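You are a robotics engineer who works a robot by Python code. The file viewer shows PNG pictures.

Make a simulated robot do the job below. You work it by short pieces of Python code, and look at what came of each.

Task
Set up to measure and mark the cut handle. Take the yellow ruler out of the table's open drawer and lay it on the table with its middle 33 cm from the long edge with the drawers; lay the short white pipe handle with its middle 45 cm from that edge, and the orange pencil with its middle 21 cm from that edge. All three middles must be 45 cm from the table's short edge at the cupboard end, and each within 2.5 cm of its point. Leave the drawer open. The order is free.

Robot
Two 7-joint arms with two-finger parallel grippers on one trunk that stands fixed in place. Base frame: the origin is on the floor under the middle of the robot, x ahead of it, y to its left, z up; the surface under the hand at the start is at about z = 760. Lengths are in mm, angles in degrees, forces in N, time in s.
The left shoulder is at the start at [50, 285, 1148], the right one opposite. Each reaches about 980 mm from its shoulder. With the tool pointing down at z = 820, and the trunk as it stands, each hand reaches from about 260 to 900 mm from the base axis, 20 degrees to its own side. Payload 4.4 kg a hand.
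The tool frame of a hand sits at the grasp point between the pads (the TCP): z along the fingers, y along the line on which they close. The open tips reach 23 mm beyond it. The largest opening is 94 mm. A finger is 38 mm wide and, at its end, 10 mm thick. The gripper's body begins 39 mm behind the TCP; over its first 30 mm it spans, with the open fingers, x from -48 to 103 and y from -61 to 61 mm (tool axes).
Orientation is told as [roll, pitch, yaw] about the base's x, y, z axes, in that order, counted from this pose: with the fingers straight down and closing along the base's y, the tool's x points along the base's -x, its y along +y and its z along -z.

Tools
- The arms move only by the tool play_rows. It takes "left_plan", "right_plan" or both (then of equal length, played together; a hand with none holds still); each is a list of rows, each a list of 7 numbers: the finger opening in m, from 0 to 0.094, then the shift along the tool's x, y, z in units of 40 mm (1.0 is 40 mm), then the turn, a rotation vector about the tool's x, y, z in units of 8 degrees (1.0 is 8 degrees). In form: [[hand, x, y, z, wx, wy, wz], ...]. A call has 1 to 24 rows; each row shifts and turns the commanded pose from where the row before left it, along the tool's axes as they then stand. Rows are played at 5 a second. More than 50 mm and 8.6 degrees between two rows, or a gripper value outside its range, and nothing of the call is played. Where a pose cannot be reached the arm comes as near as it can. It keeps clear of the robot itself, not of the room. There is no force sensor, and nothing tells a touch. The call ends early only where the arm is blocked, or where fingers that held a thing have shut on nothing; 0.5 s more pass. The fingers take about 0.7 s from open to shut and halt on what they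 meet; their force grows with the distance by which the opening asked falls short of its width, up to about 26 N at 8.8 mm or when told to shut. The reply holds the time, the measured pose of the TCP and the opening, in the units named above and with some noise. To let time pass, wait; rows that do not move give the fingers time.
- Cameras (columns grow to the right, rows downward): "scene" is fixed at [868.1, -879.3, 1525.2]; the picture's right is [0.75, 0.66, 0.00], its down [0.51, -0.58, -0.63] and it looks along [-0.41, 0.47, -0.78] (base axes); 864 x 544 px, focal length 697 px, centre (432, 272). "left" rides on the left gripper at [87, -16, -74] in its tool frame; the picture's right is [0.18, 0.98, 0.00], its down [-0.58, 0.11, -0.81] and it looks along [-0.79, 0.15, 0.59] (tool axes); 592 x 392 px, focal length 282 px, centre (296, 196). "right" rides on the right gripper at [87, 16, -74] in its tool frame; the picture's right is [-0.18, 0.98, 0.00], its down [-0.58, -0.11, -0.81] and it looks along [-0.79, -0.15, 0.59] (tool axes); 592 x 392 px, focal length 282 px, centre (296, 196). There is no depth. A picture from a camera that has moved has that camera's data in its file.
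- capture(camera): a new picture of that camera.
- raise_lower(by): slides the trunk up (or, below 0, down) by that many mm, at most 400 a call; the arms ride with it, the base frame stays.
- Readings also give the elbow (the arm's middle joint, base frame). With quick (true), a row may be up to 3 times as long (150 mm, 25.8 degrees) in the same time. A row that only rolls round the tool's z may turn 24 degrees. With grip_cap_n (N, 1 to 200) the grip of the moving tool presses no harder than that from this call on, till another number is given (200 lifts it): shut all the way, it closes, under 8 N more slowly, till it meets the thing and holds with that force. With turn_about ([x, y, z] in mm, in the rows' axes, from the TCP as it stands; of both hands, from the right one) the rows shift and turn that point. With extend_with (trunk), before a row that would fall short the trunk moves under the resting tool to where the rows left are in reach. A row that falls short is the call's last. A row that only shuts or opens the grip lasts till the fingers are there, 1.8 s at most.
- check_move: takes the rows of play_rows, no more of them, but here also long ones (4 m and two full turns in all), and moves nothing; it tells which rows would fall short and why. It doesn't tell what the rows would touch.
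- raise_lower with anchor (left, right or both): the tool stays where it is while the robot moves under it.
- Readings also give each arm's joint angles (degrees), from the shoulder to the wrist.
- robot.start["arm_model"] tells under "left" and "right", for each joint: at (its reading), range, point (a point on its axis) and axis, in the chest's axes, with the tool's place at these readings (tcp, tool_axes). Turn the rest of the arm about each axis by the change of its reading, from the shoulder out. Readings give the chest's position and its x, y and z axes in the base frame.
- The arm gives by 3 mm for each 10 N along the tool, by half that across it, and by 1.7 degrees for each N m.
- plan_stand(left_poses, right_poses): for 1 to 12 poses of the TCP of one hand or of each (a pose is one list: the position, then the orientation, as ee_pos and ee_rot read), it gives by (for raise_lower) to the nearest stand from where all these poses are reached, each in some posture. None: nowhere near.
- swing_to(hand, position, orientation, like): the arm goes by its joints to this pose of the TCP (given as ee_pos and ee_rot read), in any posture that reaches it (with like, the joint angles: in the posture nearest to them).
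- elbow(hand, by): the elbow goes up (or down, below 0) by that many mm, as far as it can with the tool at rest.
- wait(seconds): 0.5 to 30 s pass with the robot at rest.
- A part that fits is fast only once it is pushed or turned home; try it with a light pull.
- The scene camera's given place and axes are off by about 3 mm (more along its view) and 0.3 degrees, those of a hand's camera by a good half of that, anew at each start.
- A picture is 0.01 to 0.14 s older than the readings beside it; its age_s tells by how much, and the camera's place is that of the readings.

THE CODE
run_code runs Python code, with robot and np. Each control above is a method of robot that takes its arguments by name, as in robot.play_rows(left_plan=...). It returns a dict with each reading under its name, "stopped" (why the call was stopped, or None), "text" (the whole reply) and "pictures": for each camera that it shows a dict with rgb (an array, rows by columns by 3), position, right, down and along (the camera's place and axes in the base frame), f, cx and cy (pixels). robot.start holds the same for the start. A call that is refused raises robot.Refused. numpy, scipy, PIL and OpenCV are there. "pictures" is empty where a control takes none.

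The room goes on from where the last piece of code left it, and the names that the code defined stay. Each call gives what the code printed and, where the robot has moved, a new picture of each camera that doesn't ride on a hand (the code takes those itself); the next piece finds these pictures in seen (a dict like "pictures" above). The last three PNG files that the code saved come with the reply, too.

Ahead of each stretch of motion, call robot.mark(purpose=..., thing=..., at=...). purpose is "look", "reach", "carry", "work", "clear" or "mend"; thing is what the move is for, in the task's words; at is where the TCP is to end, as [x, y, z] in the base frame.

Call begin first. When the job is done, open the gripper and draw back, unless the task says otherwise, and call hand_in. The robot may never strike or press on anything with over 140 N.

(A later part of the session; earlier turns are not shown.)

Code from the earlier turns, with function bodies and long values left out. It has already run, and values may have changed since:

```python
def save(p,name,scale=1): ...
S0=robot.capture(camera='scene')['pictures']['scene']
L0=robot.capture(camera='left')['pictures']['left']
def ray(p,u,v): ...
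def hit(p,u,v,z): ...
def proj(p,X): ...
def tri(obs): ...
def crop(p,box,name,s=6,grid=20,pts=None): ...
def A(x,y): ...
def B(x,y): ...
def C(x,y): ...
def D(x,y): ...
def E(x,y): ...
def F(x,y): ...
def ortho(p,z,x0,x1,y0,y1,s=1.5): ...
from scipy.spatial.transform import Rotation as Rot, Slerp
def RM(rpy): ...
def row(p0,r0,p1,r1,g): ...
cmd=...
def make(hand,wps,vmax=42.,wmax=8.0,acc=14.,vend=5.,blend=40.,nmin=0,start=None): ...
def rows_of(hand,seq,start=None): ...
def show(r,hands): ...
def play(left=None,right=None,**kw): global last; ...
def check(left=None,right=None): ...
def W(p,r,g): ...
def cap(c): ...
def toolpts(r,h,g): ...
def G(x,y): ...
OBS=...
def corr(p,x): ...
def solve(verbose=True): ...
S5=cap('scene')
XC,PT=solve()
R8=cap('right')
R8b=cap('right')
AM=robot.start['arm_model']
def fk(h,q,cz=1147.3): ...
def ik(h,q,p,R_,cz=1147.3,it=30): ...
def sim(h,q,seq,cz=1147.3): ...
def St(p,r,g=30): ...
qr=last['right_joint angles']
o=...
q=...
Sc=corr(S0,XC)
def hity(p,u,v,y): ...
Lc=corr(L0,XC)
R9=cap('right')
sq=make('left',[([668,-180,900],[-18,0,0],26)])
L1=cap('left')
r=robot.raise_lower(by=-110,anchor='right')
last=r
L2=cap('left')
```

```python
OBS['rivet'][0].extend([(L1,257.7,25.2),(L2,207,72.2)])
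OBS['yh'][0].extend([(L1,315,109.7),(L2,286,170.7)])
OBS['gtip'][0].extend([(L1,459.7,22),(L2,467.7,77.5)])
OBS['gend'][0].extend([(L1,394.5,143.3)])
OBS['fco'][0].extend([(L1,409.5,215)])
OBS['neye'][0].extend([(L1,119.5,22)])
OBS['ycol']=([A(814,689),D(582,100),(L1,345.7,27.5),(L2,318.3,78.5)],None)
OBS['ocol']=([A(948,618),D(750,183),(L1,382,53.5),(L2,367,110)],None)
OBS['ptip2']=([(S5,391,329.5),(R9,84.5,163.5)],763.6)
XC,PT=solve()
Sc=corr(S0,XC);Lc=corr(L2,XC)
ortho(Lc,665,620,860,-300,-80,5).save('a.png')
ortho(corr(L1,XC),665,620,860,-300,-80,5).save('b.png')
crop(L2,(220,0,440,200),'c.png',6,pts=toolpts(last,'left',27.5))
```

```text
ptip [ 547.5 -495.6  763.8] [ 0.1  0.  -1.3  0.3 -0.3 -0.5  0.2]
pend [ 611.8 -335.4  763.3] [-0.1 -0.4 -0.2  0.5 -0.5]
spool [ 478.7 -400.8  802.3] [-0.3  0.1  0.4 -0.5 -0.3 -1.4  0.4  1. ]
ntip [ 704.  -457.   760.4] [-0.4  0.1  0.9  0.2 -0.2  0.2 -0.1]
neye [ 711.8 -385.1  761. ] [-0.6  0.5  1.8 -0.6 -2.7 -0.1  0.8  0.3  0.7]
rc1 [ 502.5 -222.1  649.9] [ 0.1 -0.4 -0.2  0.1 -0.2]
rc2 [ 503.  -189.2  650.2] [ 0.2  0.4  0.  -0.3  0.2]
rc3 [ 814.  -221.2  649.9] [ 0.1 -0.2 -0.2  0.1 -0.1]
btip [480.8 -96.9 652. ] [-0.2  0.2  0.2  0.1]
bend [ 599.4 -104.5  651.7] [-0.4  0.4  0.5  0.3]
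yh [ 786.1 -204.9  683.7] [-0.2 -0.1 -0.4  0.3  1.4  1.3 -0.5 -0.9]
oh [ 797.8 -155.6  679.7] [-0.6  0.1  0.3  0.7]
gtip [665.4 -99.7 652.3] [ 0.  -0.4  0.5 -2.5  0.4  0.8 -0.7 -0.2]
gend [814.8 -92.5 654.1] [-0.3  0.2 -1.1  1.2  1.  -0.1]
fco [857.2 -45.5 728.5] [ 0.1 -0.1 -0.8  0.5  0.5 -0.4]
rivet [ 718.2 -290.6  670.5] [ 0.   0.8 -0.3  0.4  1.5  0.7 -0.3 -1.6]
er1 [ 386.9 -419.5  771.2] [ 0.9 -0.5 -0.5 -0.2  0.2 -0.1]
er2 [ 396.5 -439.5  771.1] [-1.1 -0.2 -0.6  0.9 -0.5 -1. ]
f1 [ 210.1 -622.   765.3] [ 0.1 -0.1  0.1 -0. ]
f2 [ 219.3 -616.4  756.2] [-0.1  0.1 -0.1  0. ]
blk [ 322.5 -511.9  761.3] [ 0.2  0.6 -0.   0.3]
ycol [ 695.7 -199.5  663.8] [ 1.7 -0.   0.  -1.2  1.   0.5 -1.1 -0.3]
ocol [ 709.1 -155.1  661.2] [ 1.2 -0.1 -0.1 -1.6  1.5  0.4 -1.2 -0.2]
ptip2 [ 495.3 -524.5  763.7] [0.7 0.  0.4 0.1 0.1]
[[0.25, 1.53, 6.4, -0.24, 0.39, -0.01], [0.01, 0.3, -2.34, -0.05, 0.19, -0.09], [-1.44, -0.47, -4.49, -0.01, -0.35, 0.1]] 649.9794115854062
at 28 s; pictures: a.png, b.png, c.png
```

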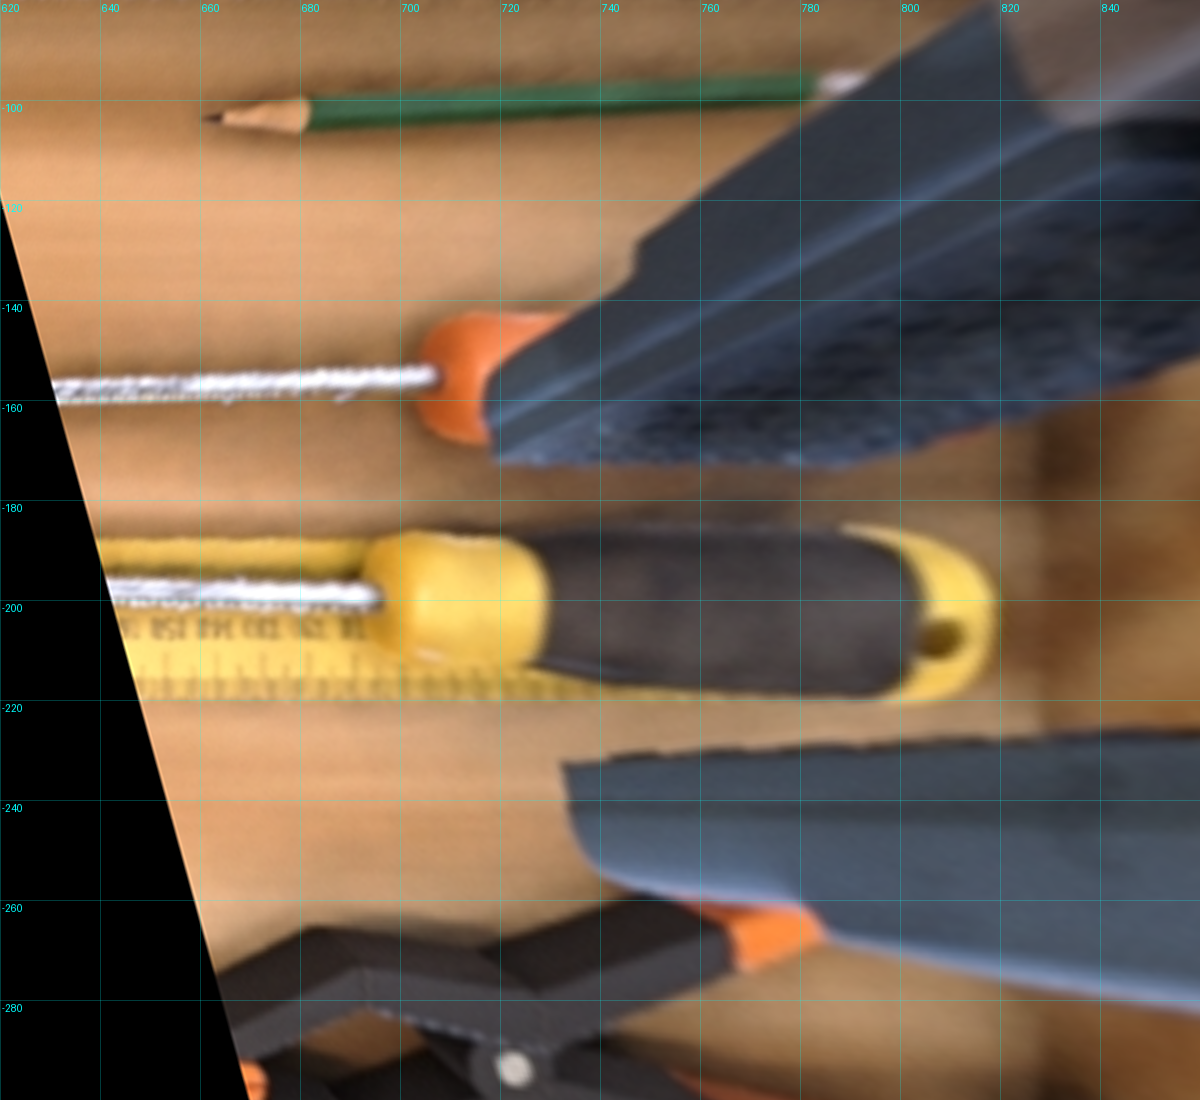

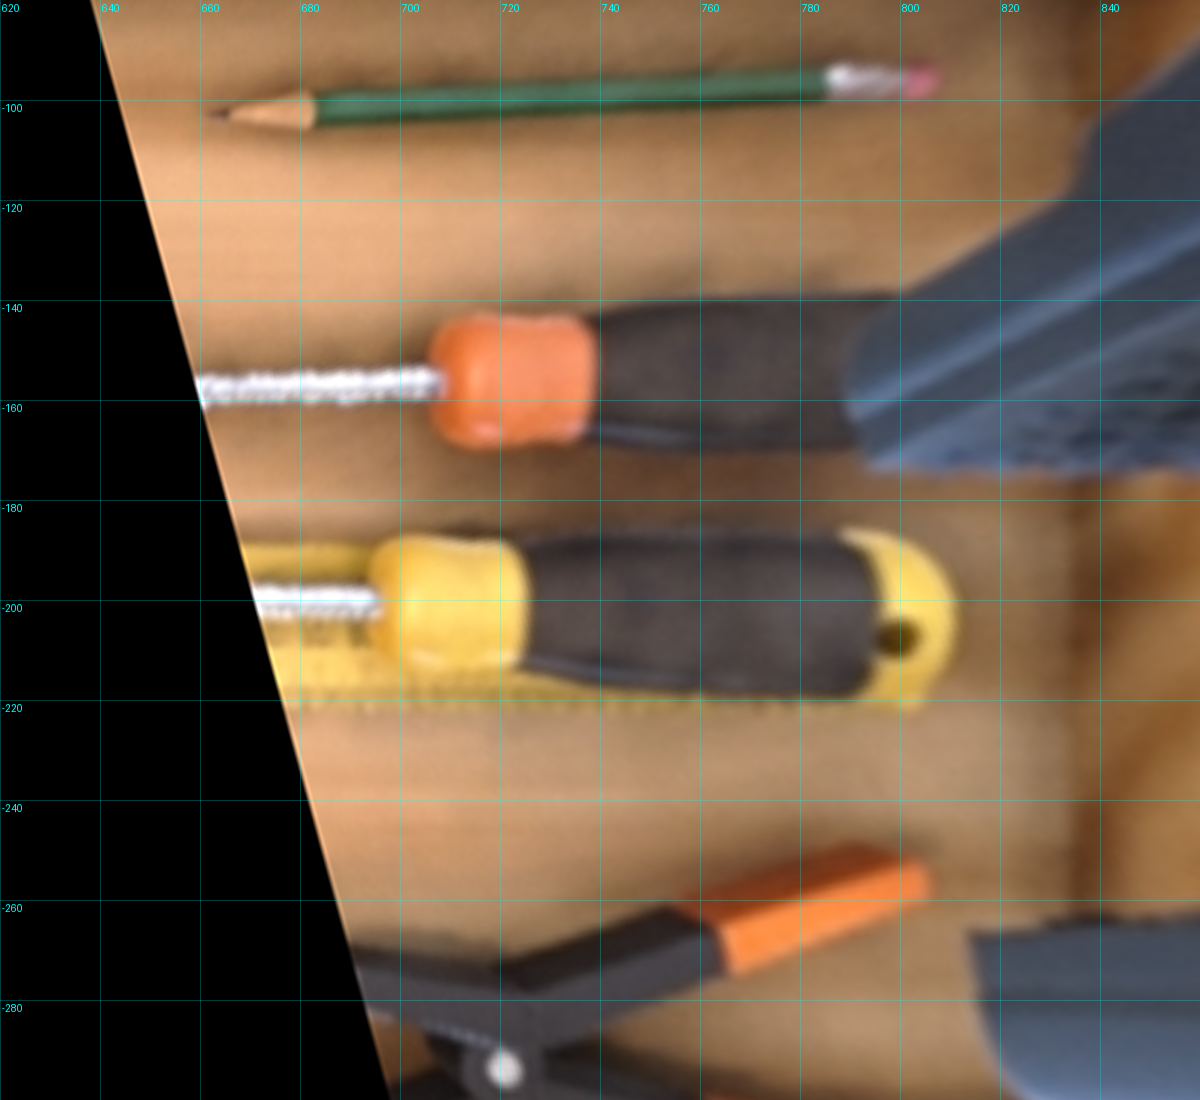

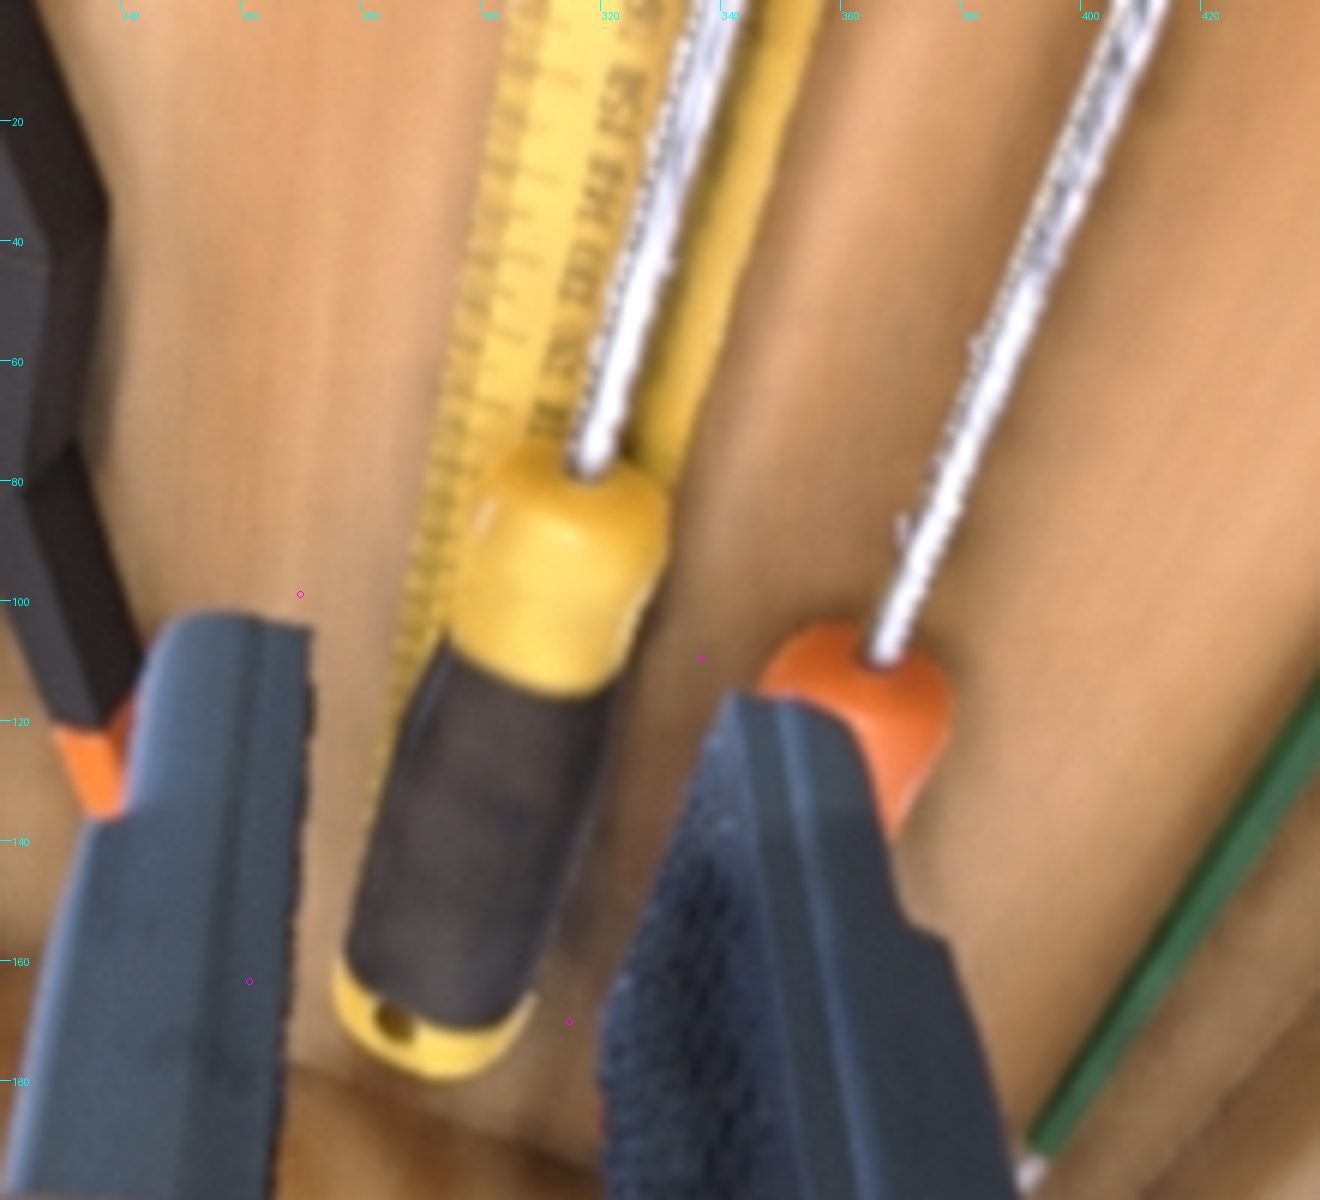

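```python
ql=last['left_joint angles']
for p,r in [([674,-194,677],[-12,0,0]),([674,-195,677],[-10,0,0]),([674,-195,677],[-10,-3,0]),([674,-195,677],[-8,-3,0]),([674,-196,677],[-6,-5,0]),([700,-197,678],[-12,-5,0]),([700,-197,678],[-10,-8,0]),([700,-197,678],[-15,-5,0]),([700,-197,678],[-8,-12,0])]:
    sq=make('left',[(p,r,20)]);o=sim('left',ql,sq,1038.8)
    print(p,r,check(left=sq)[:130],o[-1])
print(hit(Sc,*A(458,484)[1:],652),hit(Sc,*A(607,443)[1:],650))
```

```text
[674, -194, 677] [-12, 0, 0] every row is in reach (array([  70.6,  -16.9,  -86.1,   35.5, -101.1,   70.9, -128.5]), np.float64(8.71566357175772e-05))
[674, -195, 677] [-10, 0, 0] every row is in reach (array([  71. ,  -18.2,  -86.8,   33.6, -101.4,   72.1, -128.7]), np.float64(0.00012601559296651185))
[674, -195, 677] [-10, -3, 0] every row is in reach (array([  71. ,  -16.8,  -88. ,   37.1, -103.6,   70.2, -126.1]), np.float64(6.721991722490274e-05))
[674, -195, 677] [-8, -3, 0] every row is in reach (array([  71.4,  -17.9,  -88.7,   35.6, -103.8,   71.5, -126.1]), np.float64(9.062686694184981e-05))
[674, -196, 677] [-6, -5, 0] every row is in reach (array([  71.8,  -18.3,  -90.2,   35.9, -105.5,   71.6, -124.4]), np.float64(9.067912193769248e-05))
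[700, -197, 678] [-12, -5, 0] every row is in reach (array([  71.3,  -19.9,  -86.4,   28.7, -103. ,   67.1, -132.1]), np.float64(0.0003477977549371542))
[700, -197, 678] [-10, -8, 0] every row is in reach (array([  71.6,  -19.4,  -88.5,   31. , -105.6,   66.4, -129. ]), np.float64(0.00021772976516671932))
[700, -197, 678] [-15, -5, 0] every row is in reach (array([  70.7,  -18.1,  -85.3,   31.3, -102.5,   65.3, -132.2]), np.float64(0.00020175061185201252))
[700, -197, 678] [-8, -12, 0] every row is in reach (array([  72. ,  -18.6,  -90.9,   34.2, -109.2,   65.3, -124.9]), np.float64(0.00012846479548626836))
[ 585.6 -194.9  652. ] [ 607.2 -154.9  650. ]
at 28 s; pictures: scene
```

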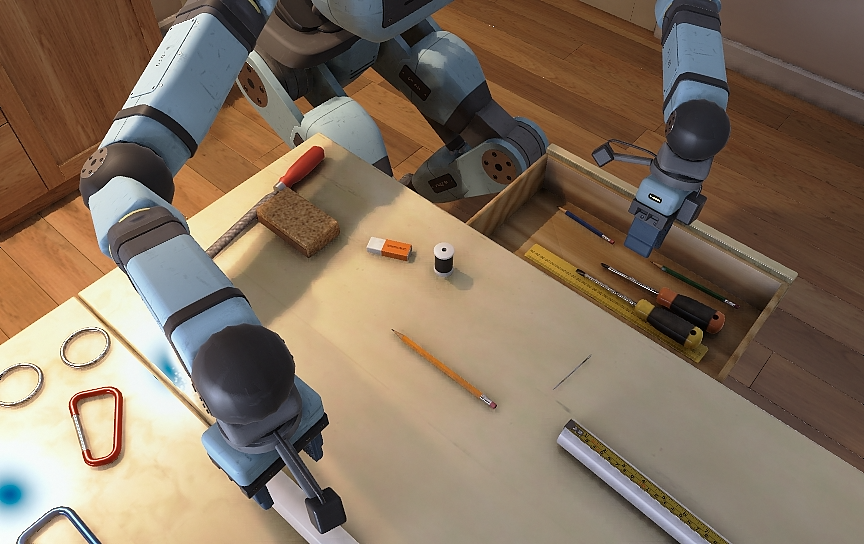

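```python
GS=np.array([671.2,-196.2,676.8]);GR=[-8,-3,-2]
robot.mark(purpose='reach',thing='yellow screwdriver lying on the ruler',at=GS.tolist())
sq=make('left',[(GS-RM(GR)[:,2]*40,GR,19),(GS,GR,19)],vmax=30,acc=10,blend=20);print(len(sq),check(left=sq))
play(left=sq)
L3=cap('left');L3['cam']='left';S6=cap('scene');S6['cam']='scene'
save(L3,'a.png',2);crop(S6,(540,220,740,370),'b.png',7)
```

```text
8 every row is in reach
t 29.8 stopped None chest [-0.2, -0.7, 1038.8]
left cmd [ 671.2 -196.2  676.8] meas [671.9, -194.9, 675.5] [-8.0, -3.0, -2.0] grip 18.6 elbow [422.9, 139.9, 916.2] q [71.5, -17.6, -89.3, 36.2, -103.1, 71.4, -127.7]
at 30 s; pictures: scene, a.png, b.png
```

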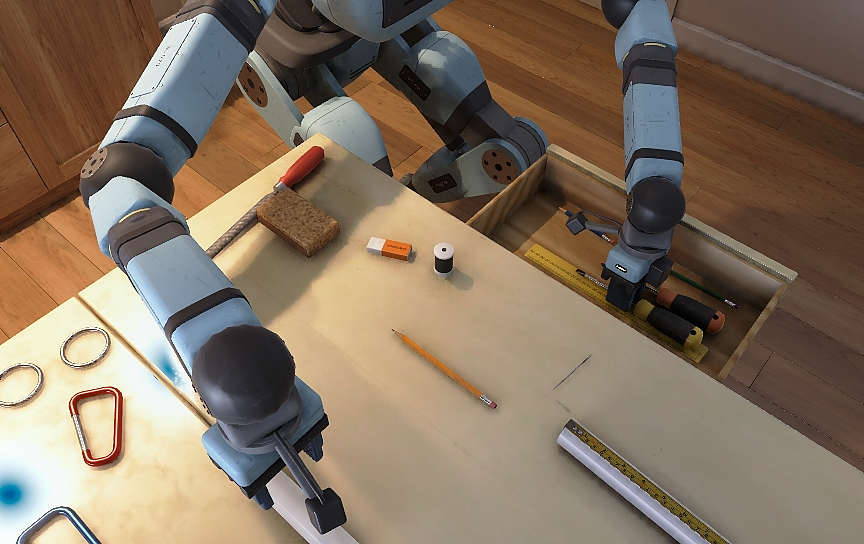

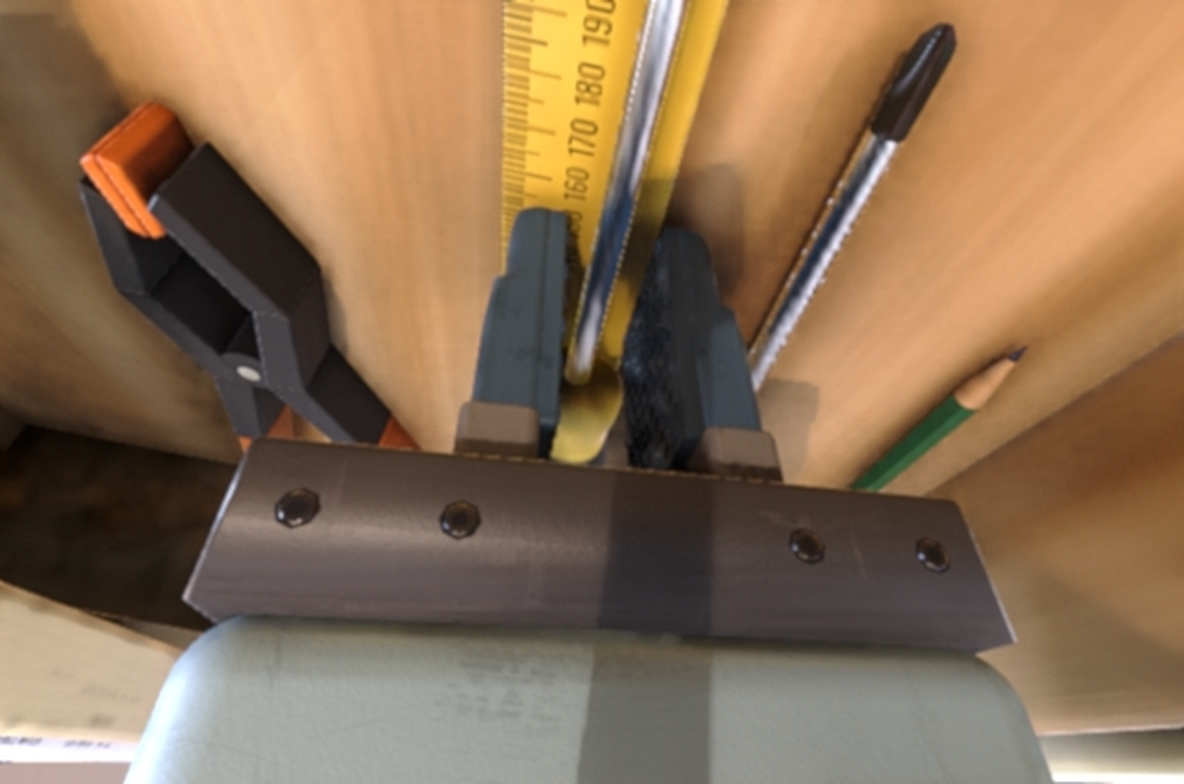

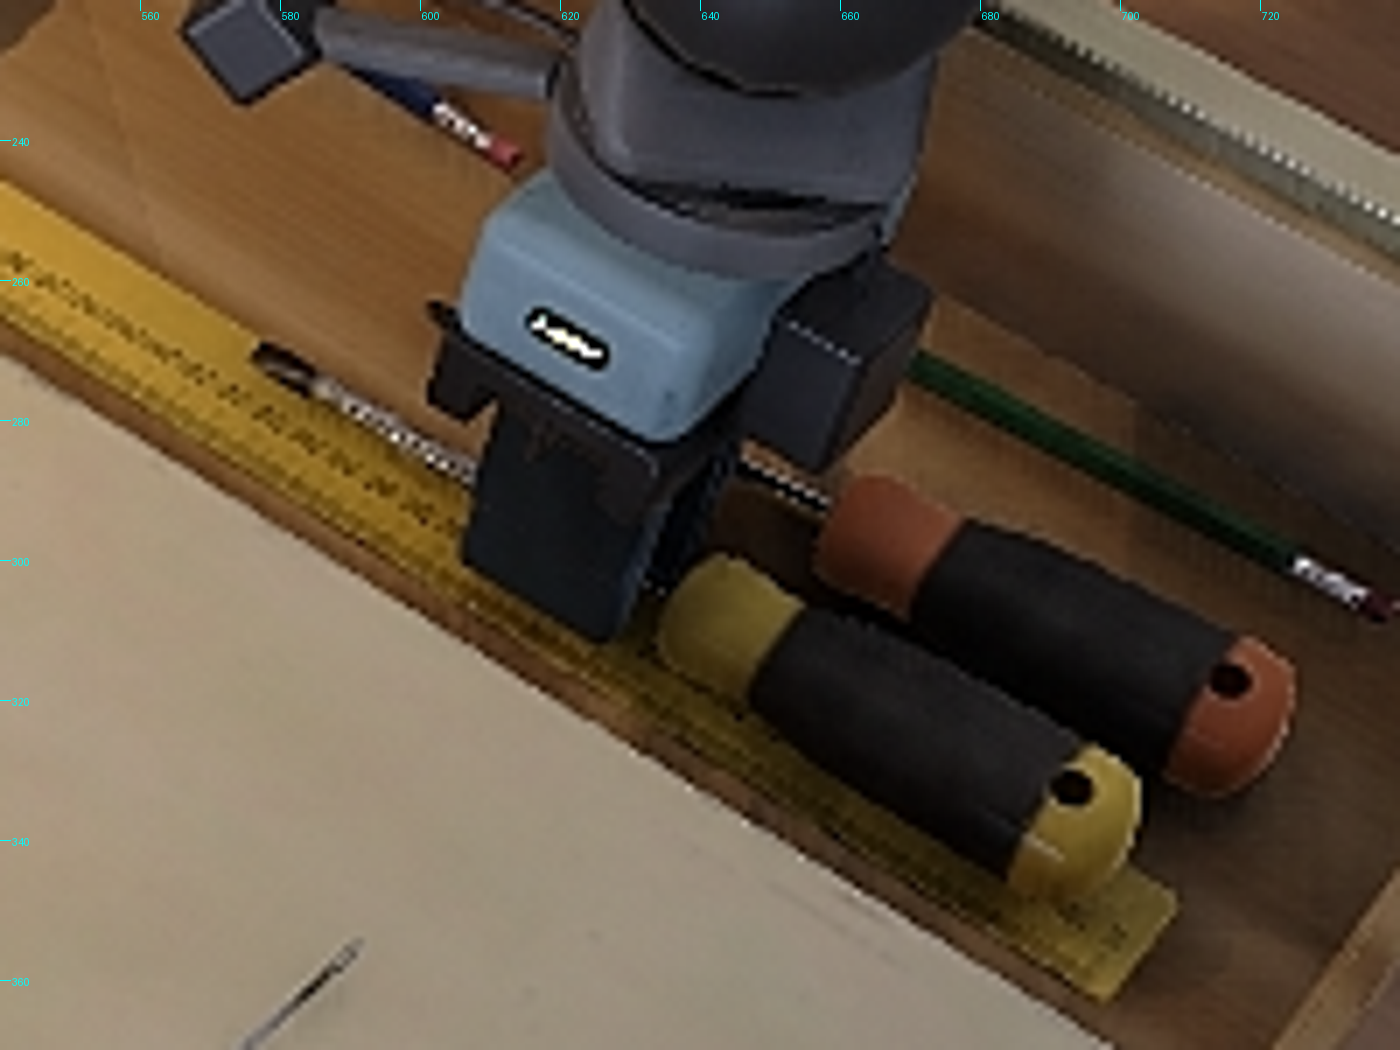

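```python
OBS['rivet'][0].append((L3,124.5,187));OBS['gtip'][0].append((L3,513.2,173.7));OBS['ycol'][0].append((L3,289,188))
OBS['otip']=([A(607,443),(L3,473,12)],None)
XC,PT=solve(False)
for n in('rivet','gtip','ycol','otip','rc1','rc2','rc3','yh','btip'):print(n,PT[n])
print(XC[:18].reshape(3,6).round(2).tolist())
p=np.array(last['left_ee_pos']);R_=RM(last['left_ee_rot'])
print('collar in tool',R_.T@(PT['ycol']-p))
Lc=corr(L3,XC)
ortho(Lc,650,600,700,-240,-160,12).save('a.png')
crop(L3,(230,0,400,240),'b.png',6)
```

```text
rivet [ 718.1 -290.2  669. ]
gtip [664.5 -97.9 651.5]
ycol [ 695.3 -198.5  663. ]
otip [ 606.8 -155.9  650.8]
rc1 [ 502.1 -221.9  649.8]
rc2 [ 502.5 -189.   650.1]
rc3 [ 813.6 -220.5  649.9]
yh [ 785.6 -203.6  683.2]
btip [480.2 -96.6 652. ]
[[0.72, 1.33, 6.72, -0.24, 0.36, -0.09], [-0.16, 0.27, -2.59, -0.04, 0.24, -0.12], [-0.52, 0.77, -4.9, 0.2, -0.24, 0.04]]
collar in tool [-22.8  -0.8  14. ]
at 30 s; pictures: a.png, b.png
```

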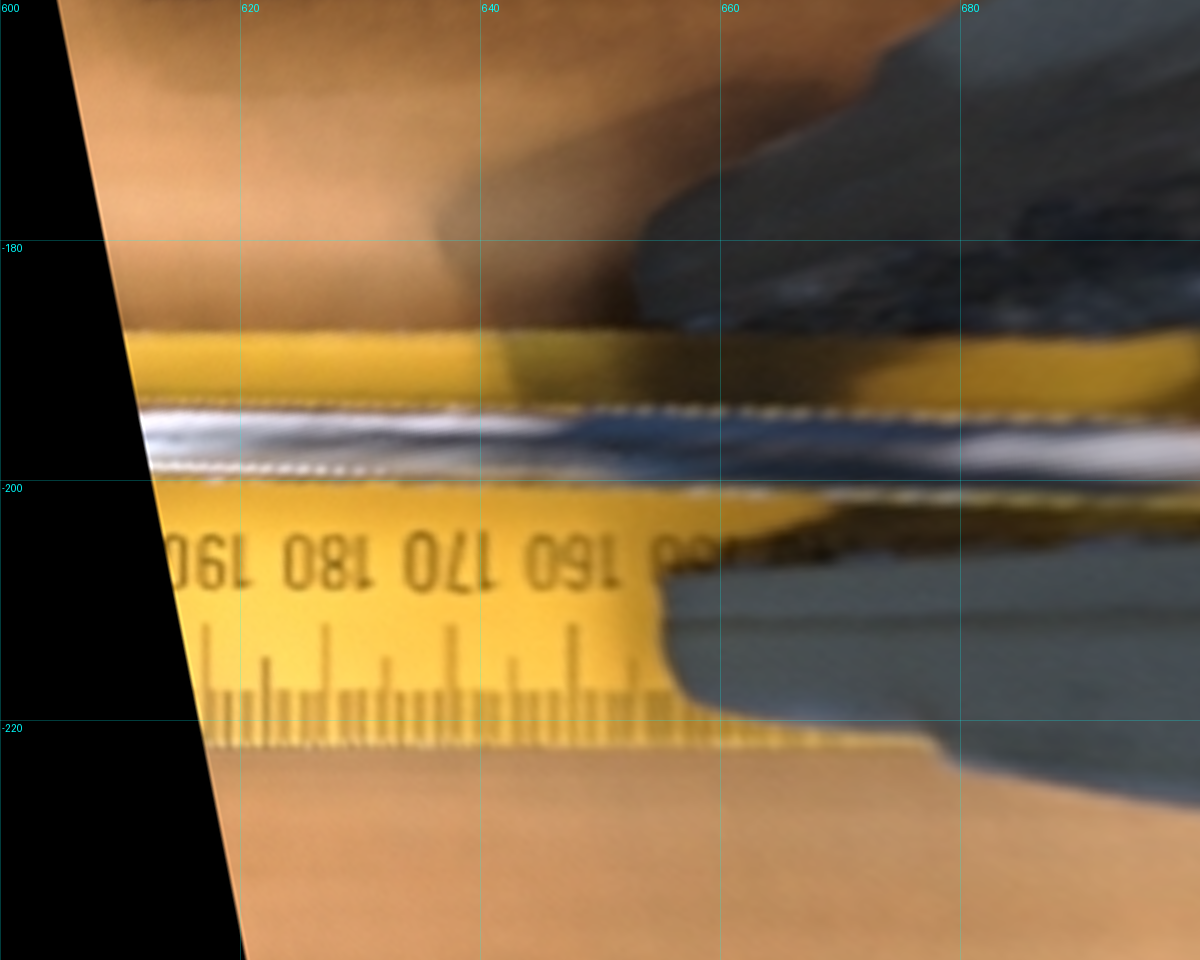

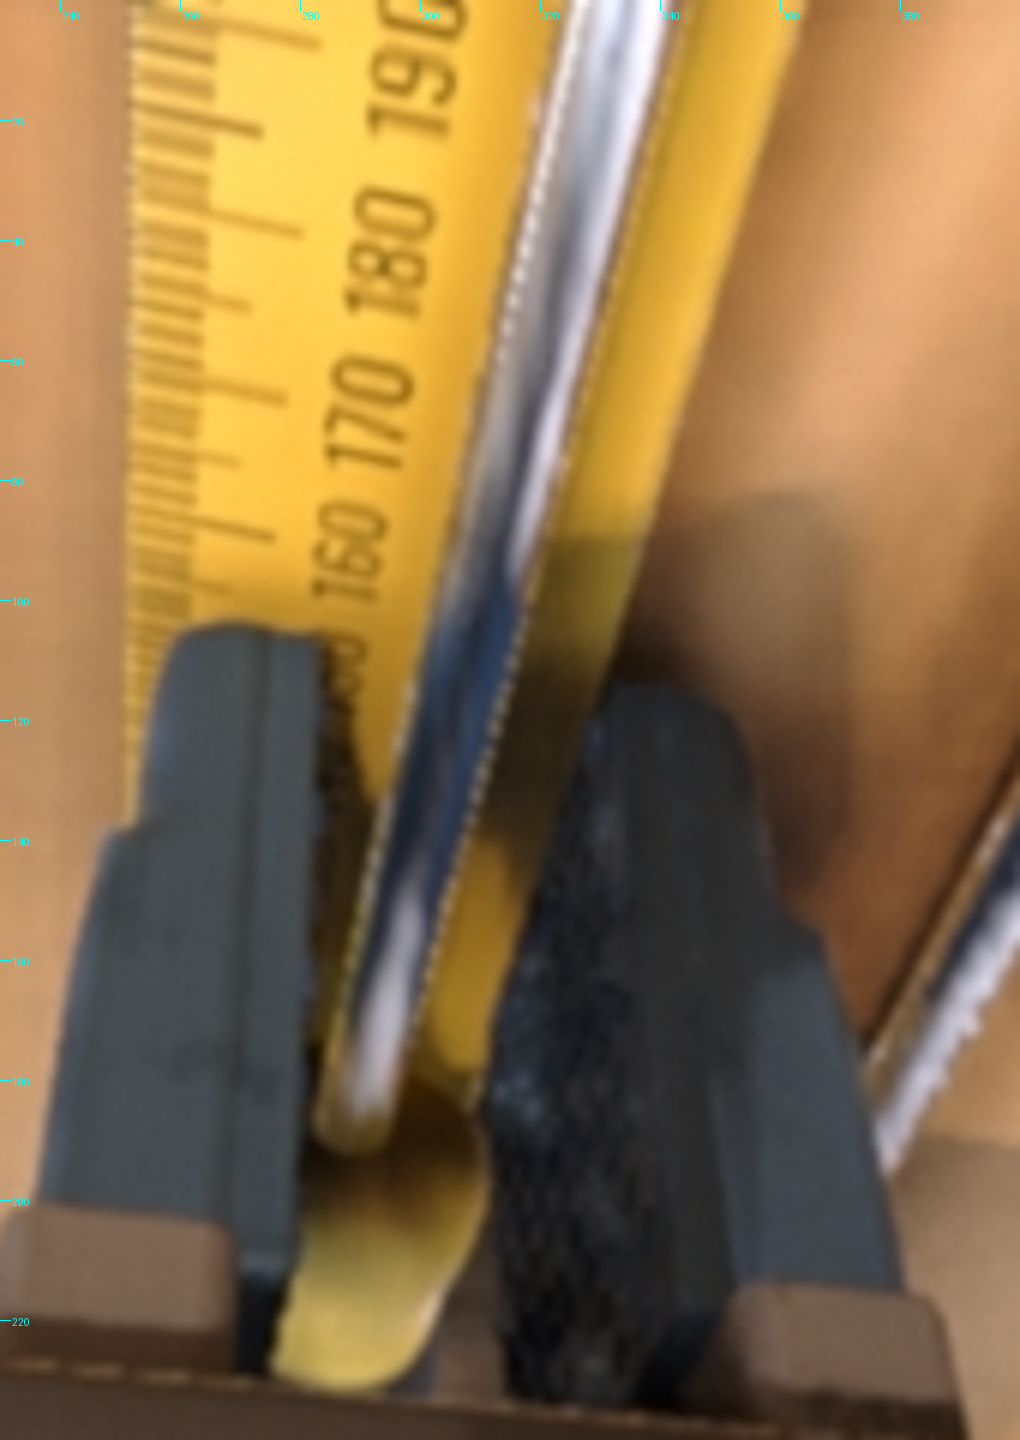

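```python
GS2=GS+[0,-0.8,1.2]
play(left=[W(GS2,GR,19),W(GS2,GR,0)],grip_cap_n=200)
grasp_meas=(np.array(last['left_ee_pos']),np.array(last['left_ee_rot']))
L4=cap('left');L4['cam']='left';save(L4,'a.png',2)
if 2<last['left_grip_width']<8:
    robot.mark(purpose='carry',thing='yellow screwdriver lying on the ruler',at=[640,40,840])
    play(left=make('left',[(GS2+[-2,4,45],GR,0)],vmax=25,acc=8))
    L5=cap('left');L5['cam']='left';save(L5,'b.png',2);crop(cap('scene'),(540,200,760,370),'c.png',6)
```

```text
t 30.6 stopped None chest [-0.2, -0.7, 1038.8]
left cmd [ 671.2 -197.   678. ] meas [671.5, -197.2, 677.6] [-8.0, -2.9, -2.1] grip 5.3 elbow [424.3, 135.6, 912.1] q [71.6, -17.8, -89.2, 36.0, -103.0, 71.5, -127.8]
t 32.1 stopped None chest [-0.2, -0.7, 1038.8]
left cmd [ 669.2 -193.   723. ] meas [670.7, -192.5, 722.4] [-8.0, -2.9, -2.1] grip 5.3 elbow [438.3, 158.6, 933.9] q [74.9, -15.0, -88.2, 42.4, -102.0, 74.8, -124.6]
at 32 s; pictures: scene, a.png, b.png, c.png
```

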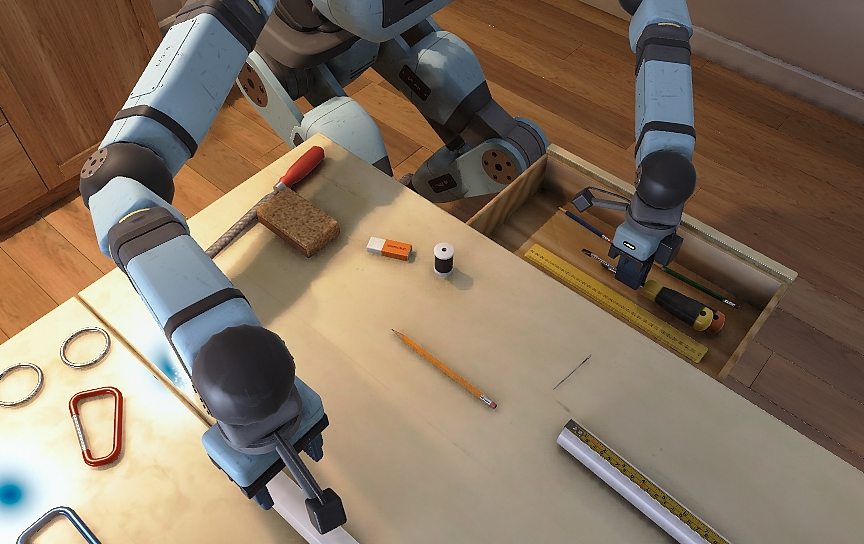

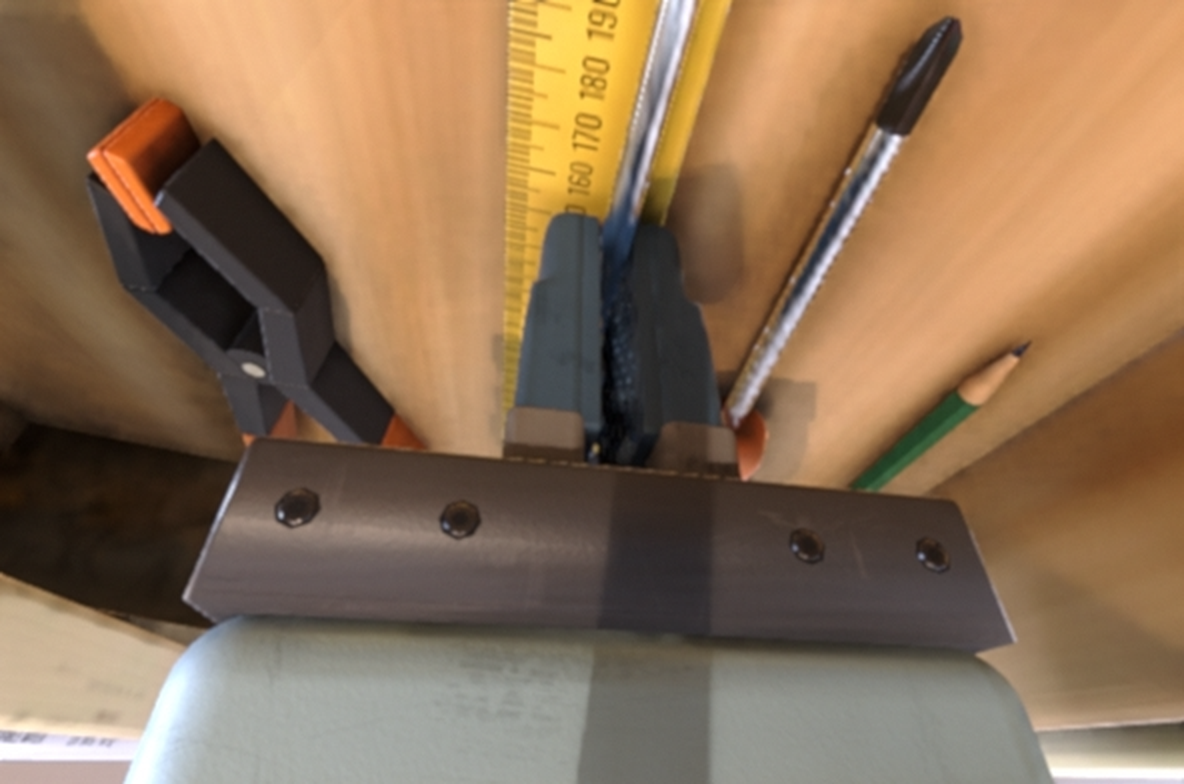

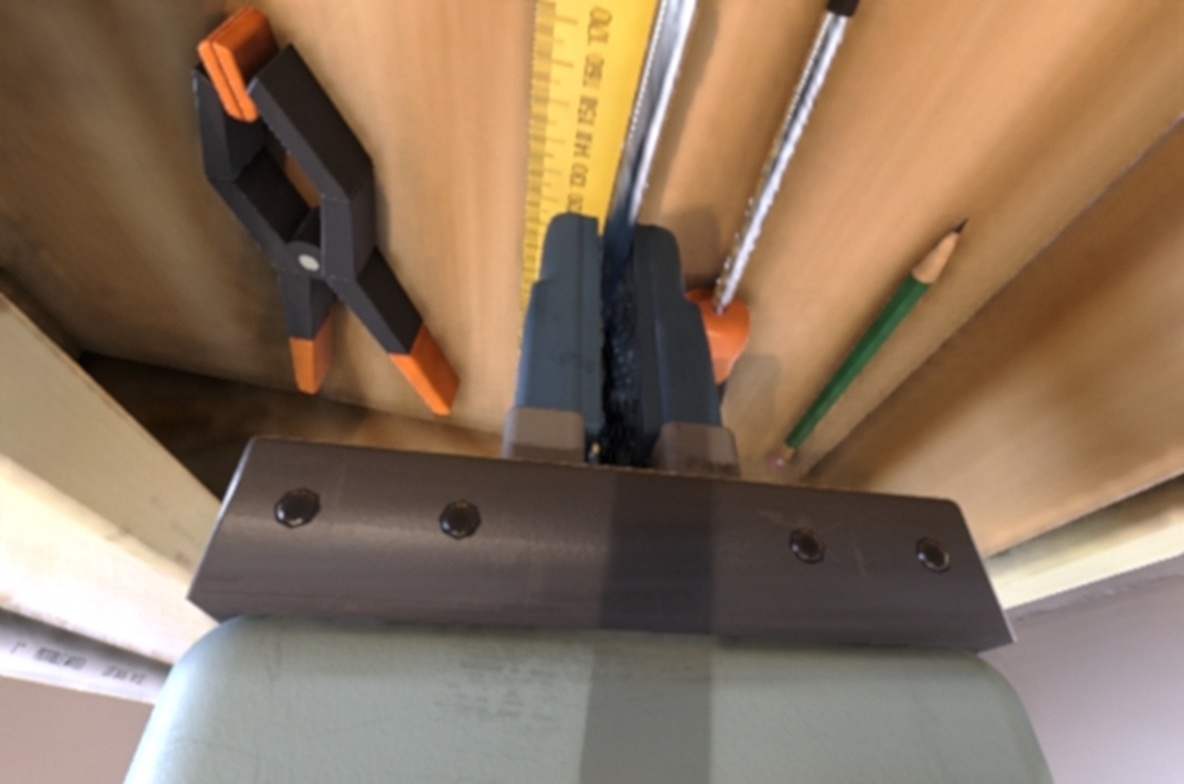

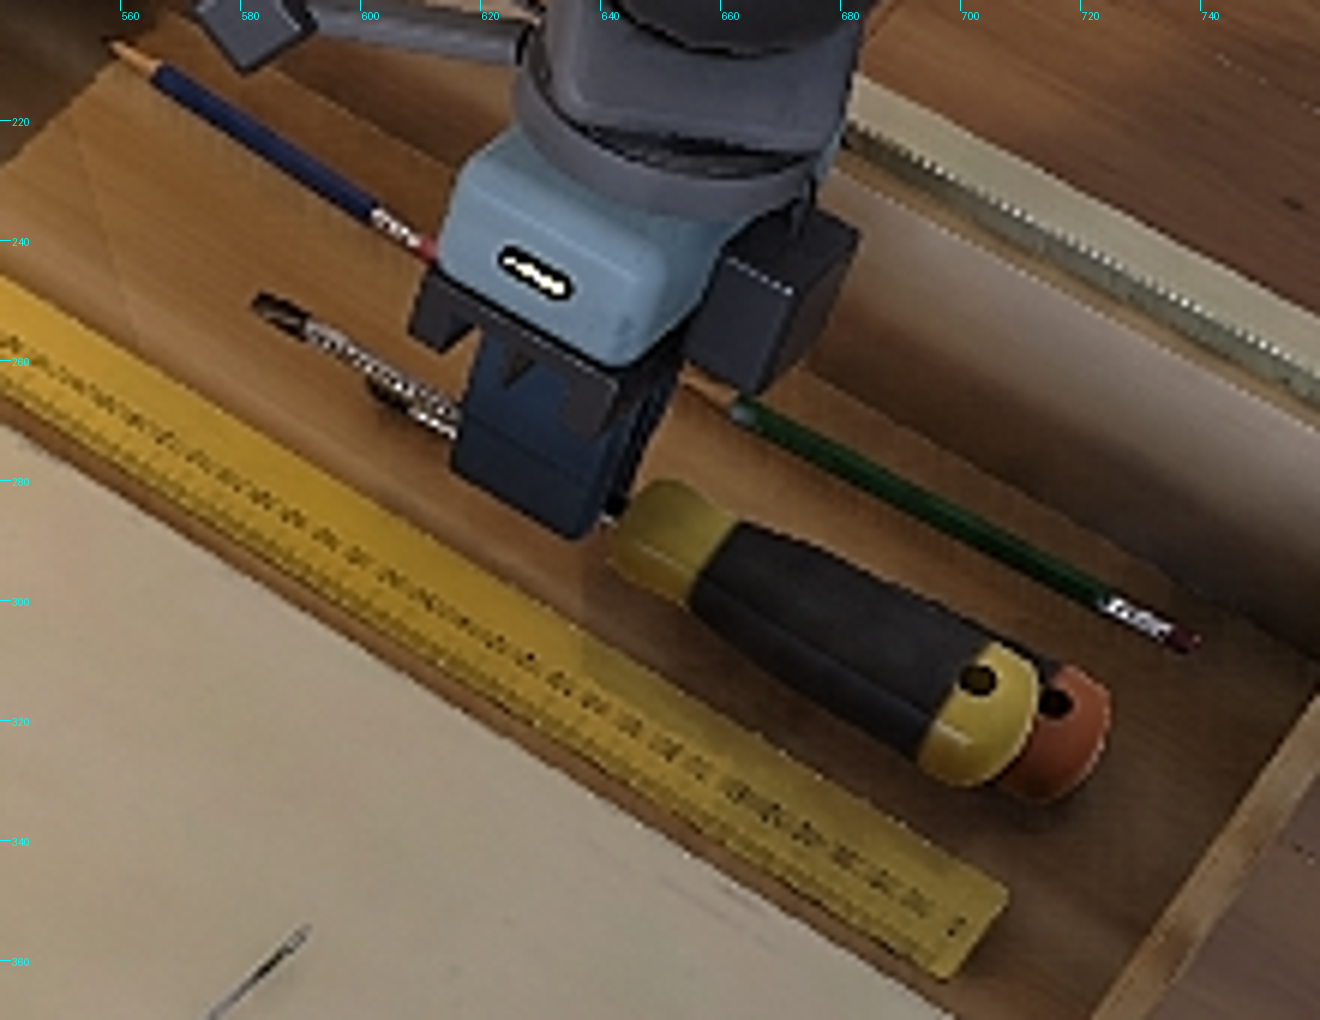

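```python
robot.mark(purpose='carry',thing='yellow screwdriver lying on the ruler',at=[665,0,805])
sq=make('left',[([668,-180,800],GR,0),([665,0,805],GR,0)],vmax=36,acc=10,blend=50);print(len(sq),check(left=sq))
play(left=sq)
qr=np.array(last['right_joint angles']);cz=1038.8
HOV=np.array([658,-205,835.]);RY=RM([0,0,-180])
for seed in ([70,50,-70,90,-90,80,35],[90,45,-90,90,-70,80,35],[110,40,-120,90,-55,70,25],[120,35,-130,90,-45,65,25]):
    qh,e=ik('right',seed,HOV,RY,cz,200)
    print('hover',qh,round(e,2),'elbow',fk('right',qh,cz)[2][3])
    print('   path',[fk('right',qr+(qh-qr)*t,cz)[0].round().tolist() for t in(.2,.4,.6,.8)])
    o=sim('right',qh,make('right',[([658,-205,670],[0,0,-180],50)],start=St(HOV,[0,0,-180])),cz)
    print('   grasp',o[-1][0],fk('right',o[-1][0],cz)[2][3])
    o=sim('right',o[-1][0],make('right',[([658,-205,860],[0,0,-180],50),([660,-560,860],[0,0,-180],50),([581,-643,830],[0,0,-180],50),([581,-643,782],[0,0,-180],50)],start=St([658,-205,670],[0,0,-180])),cz)
    print('   place',o[-1][0],fk('right',o[-1][0],cz)[2][3],'min elbow z',min(fk('right',q,cz)[2][3][2] for q,e in o).round())
```

```text
12 every row is in reach
t 35.0 stopped None chest [0.0, 0.1, 1037.4]
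left cmd [665.   0. 805.] meas [666.0, 0.3, 803.0] [-8.1, -2.9, -2.0] grip 5.3 elbow [457.5, 368.6, 966.3] q [79.5, 14.1, -84.6, 76.9, -99.1, 82.0, -120.1]
hover [ 78.1  34.9 -78.4  88.7 -99.9  94.5  52.4] 0.0 elbow [ 399.  -509.1  969.3]
   path [[639.0, -654.0, 867.0], [679.0, -537.0, 856.0], [695.0, -417.0, 849.0], [687.0, -304.0, 844.0]]
   grasp [  67.2   32.3  -83.7   81.6 -108.2   81.3   49.6] [ 387.8 -492.8  899. ]
   place [ 70.2  72.9 -77.3  81.5 -94.8  83.    8.3] [ 185.5 -680.6  994.5] min elbow z 902.0
hover [  92.9   35.1 -100.    88.7  -87.4   81.7   53.2] 0.0 elbow [ 404.9 -510.1 1053.5]
   path [[651.0, -641.0, 872.0], [695.0, -511.0, 866.0], [708.0, -385.0, 862.0], [692.0, -279.0, 852.0]]
   grasp [  80.8   31.4 -105.    81.6  -95.2   69.3   52.1] [ 412.9 -487.6  974.8]
   place [  90.1   72.8 -103.4   81.5  -88.    76.8    8.5] [ 192.7 -680.5 1034.4] min elbow z 979.0
hover [ 111.7   27.7 -128.9   88.7  -67.9   63.7   49.1] 0.0 elbow [ 407.  -466.4 1167.2]
   path [[674.0, -606.0, 873.0], [719.0, -443.0, 872.0], [718.0, -306.0, 868.0], [690.0, -222.0, 853.0]]
   grasp [  97.3   23.2 -133.2   81.6  -74.5   51.8   50.3] [ 440.3 -437.2 1075. ]
   place [ 115.4   67.5 -139.4   81.5  -75.7   66.5    6.9] [ 212.7 -668.  1099.2] min elbow z 1080.0
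hover [ 118.3   21.7 -140.7   88.7  -56.8   55.9   44.3] 0.0 elbow [ 405.1 -428.8 1212.1]
   path [[684.0, -583.0, 870.0], [727.0, -400.0, 870.0], [715.0, -258.0, 864.0], [682.0, -190.0, 846.0]]
   grasp [ 102.9   17.2 -144.7   81.6  -62.4   44.1   46.2] [ 448.1 -398.3 1113. ]
   place [ 119.8   65.1 -147.    81.5  -71.9   63.5    5.9] [ 220.2 -661.5 1116.9] min elbow z 1117.0
at 35 s; pictures: scene
```

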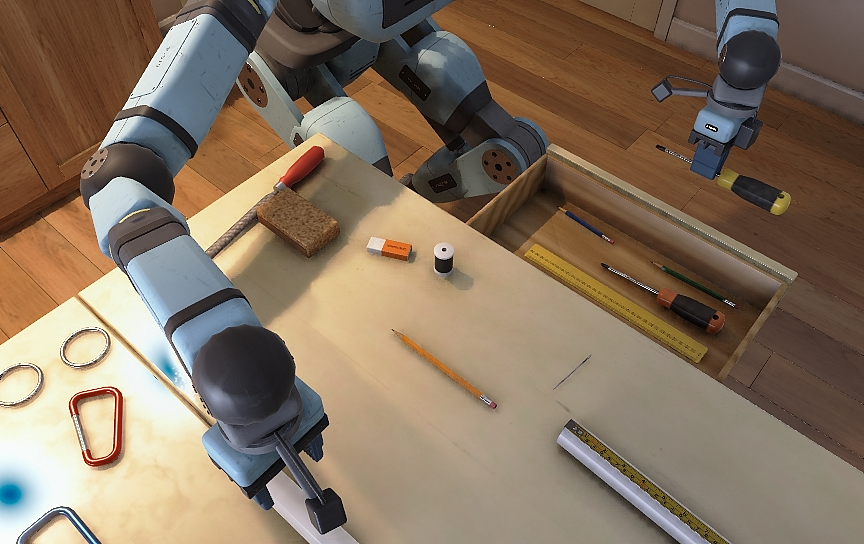

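```python
robot.mark(purpose='reach',thing='yellow ruler',at=[658,-205,670])
r=robot.swing_to(hand='right',position=[658,-205,835],orientation=[0,0,180],like=[95,34.6,-103,88.7,-85.5,80,53]);last=r
cmd['right']=dict(p=np.array([658,-205,835.]),R=RY,g=54.);show(r,['right','left'])
R10=cap('right');R10['cam']='right';save(R10,'a.png',2)
ortho(corr(R10,XC),650,470,720,-300,-120,5).save('b.png')
```

```text
t 37.8 stopped None chest [-0.6, -0.8, 1031.2]
right cmd [ 658. -205.  835.] meas [659.2, -204.4, 835.6] [0.0, 0.3, -180.0] grip 53.3 elbow [403.7, -506.4, 1062.6] q [95.4, 34.8, -102.6, 88.9, -85.5, 80.4, 53.2]
left cmd [665.   0. 805.] meas [666.2, 0.1, 802.8] [-8.1, -2.9, -2.0] grip 5.3 elbow [456.3, 366.8, 958.1] q [79.8, 14.1, -84.2, 77.1, -98.9, 82.5, -120.0]
at 38 s; pictures: scene, a.png, b.png
```

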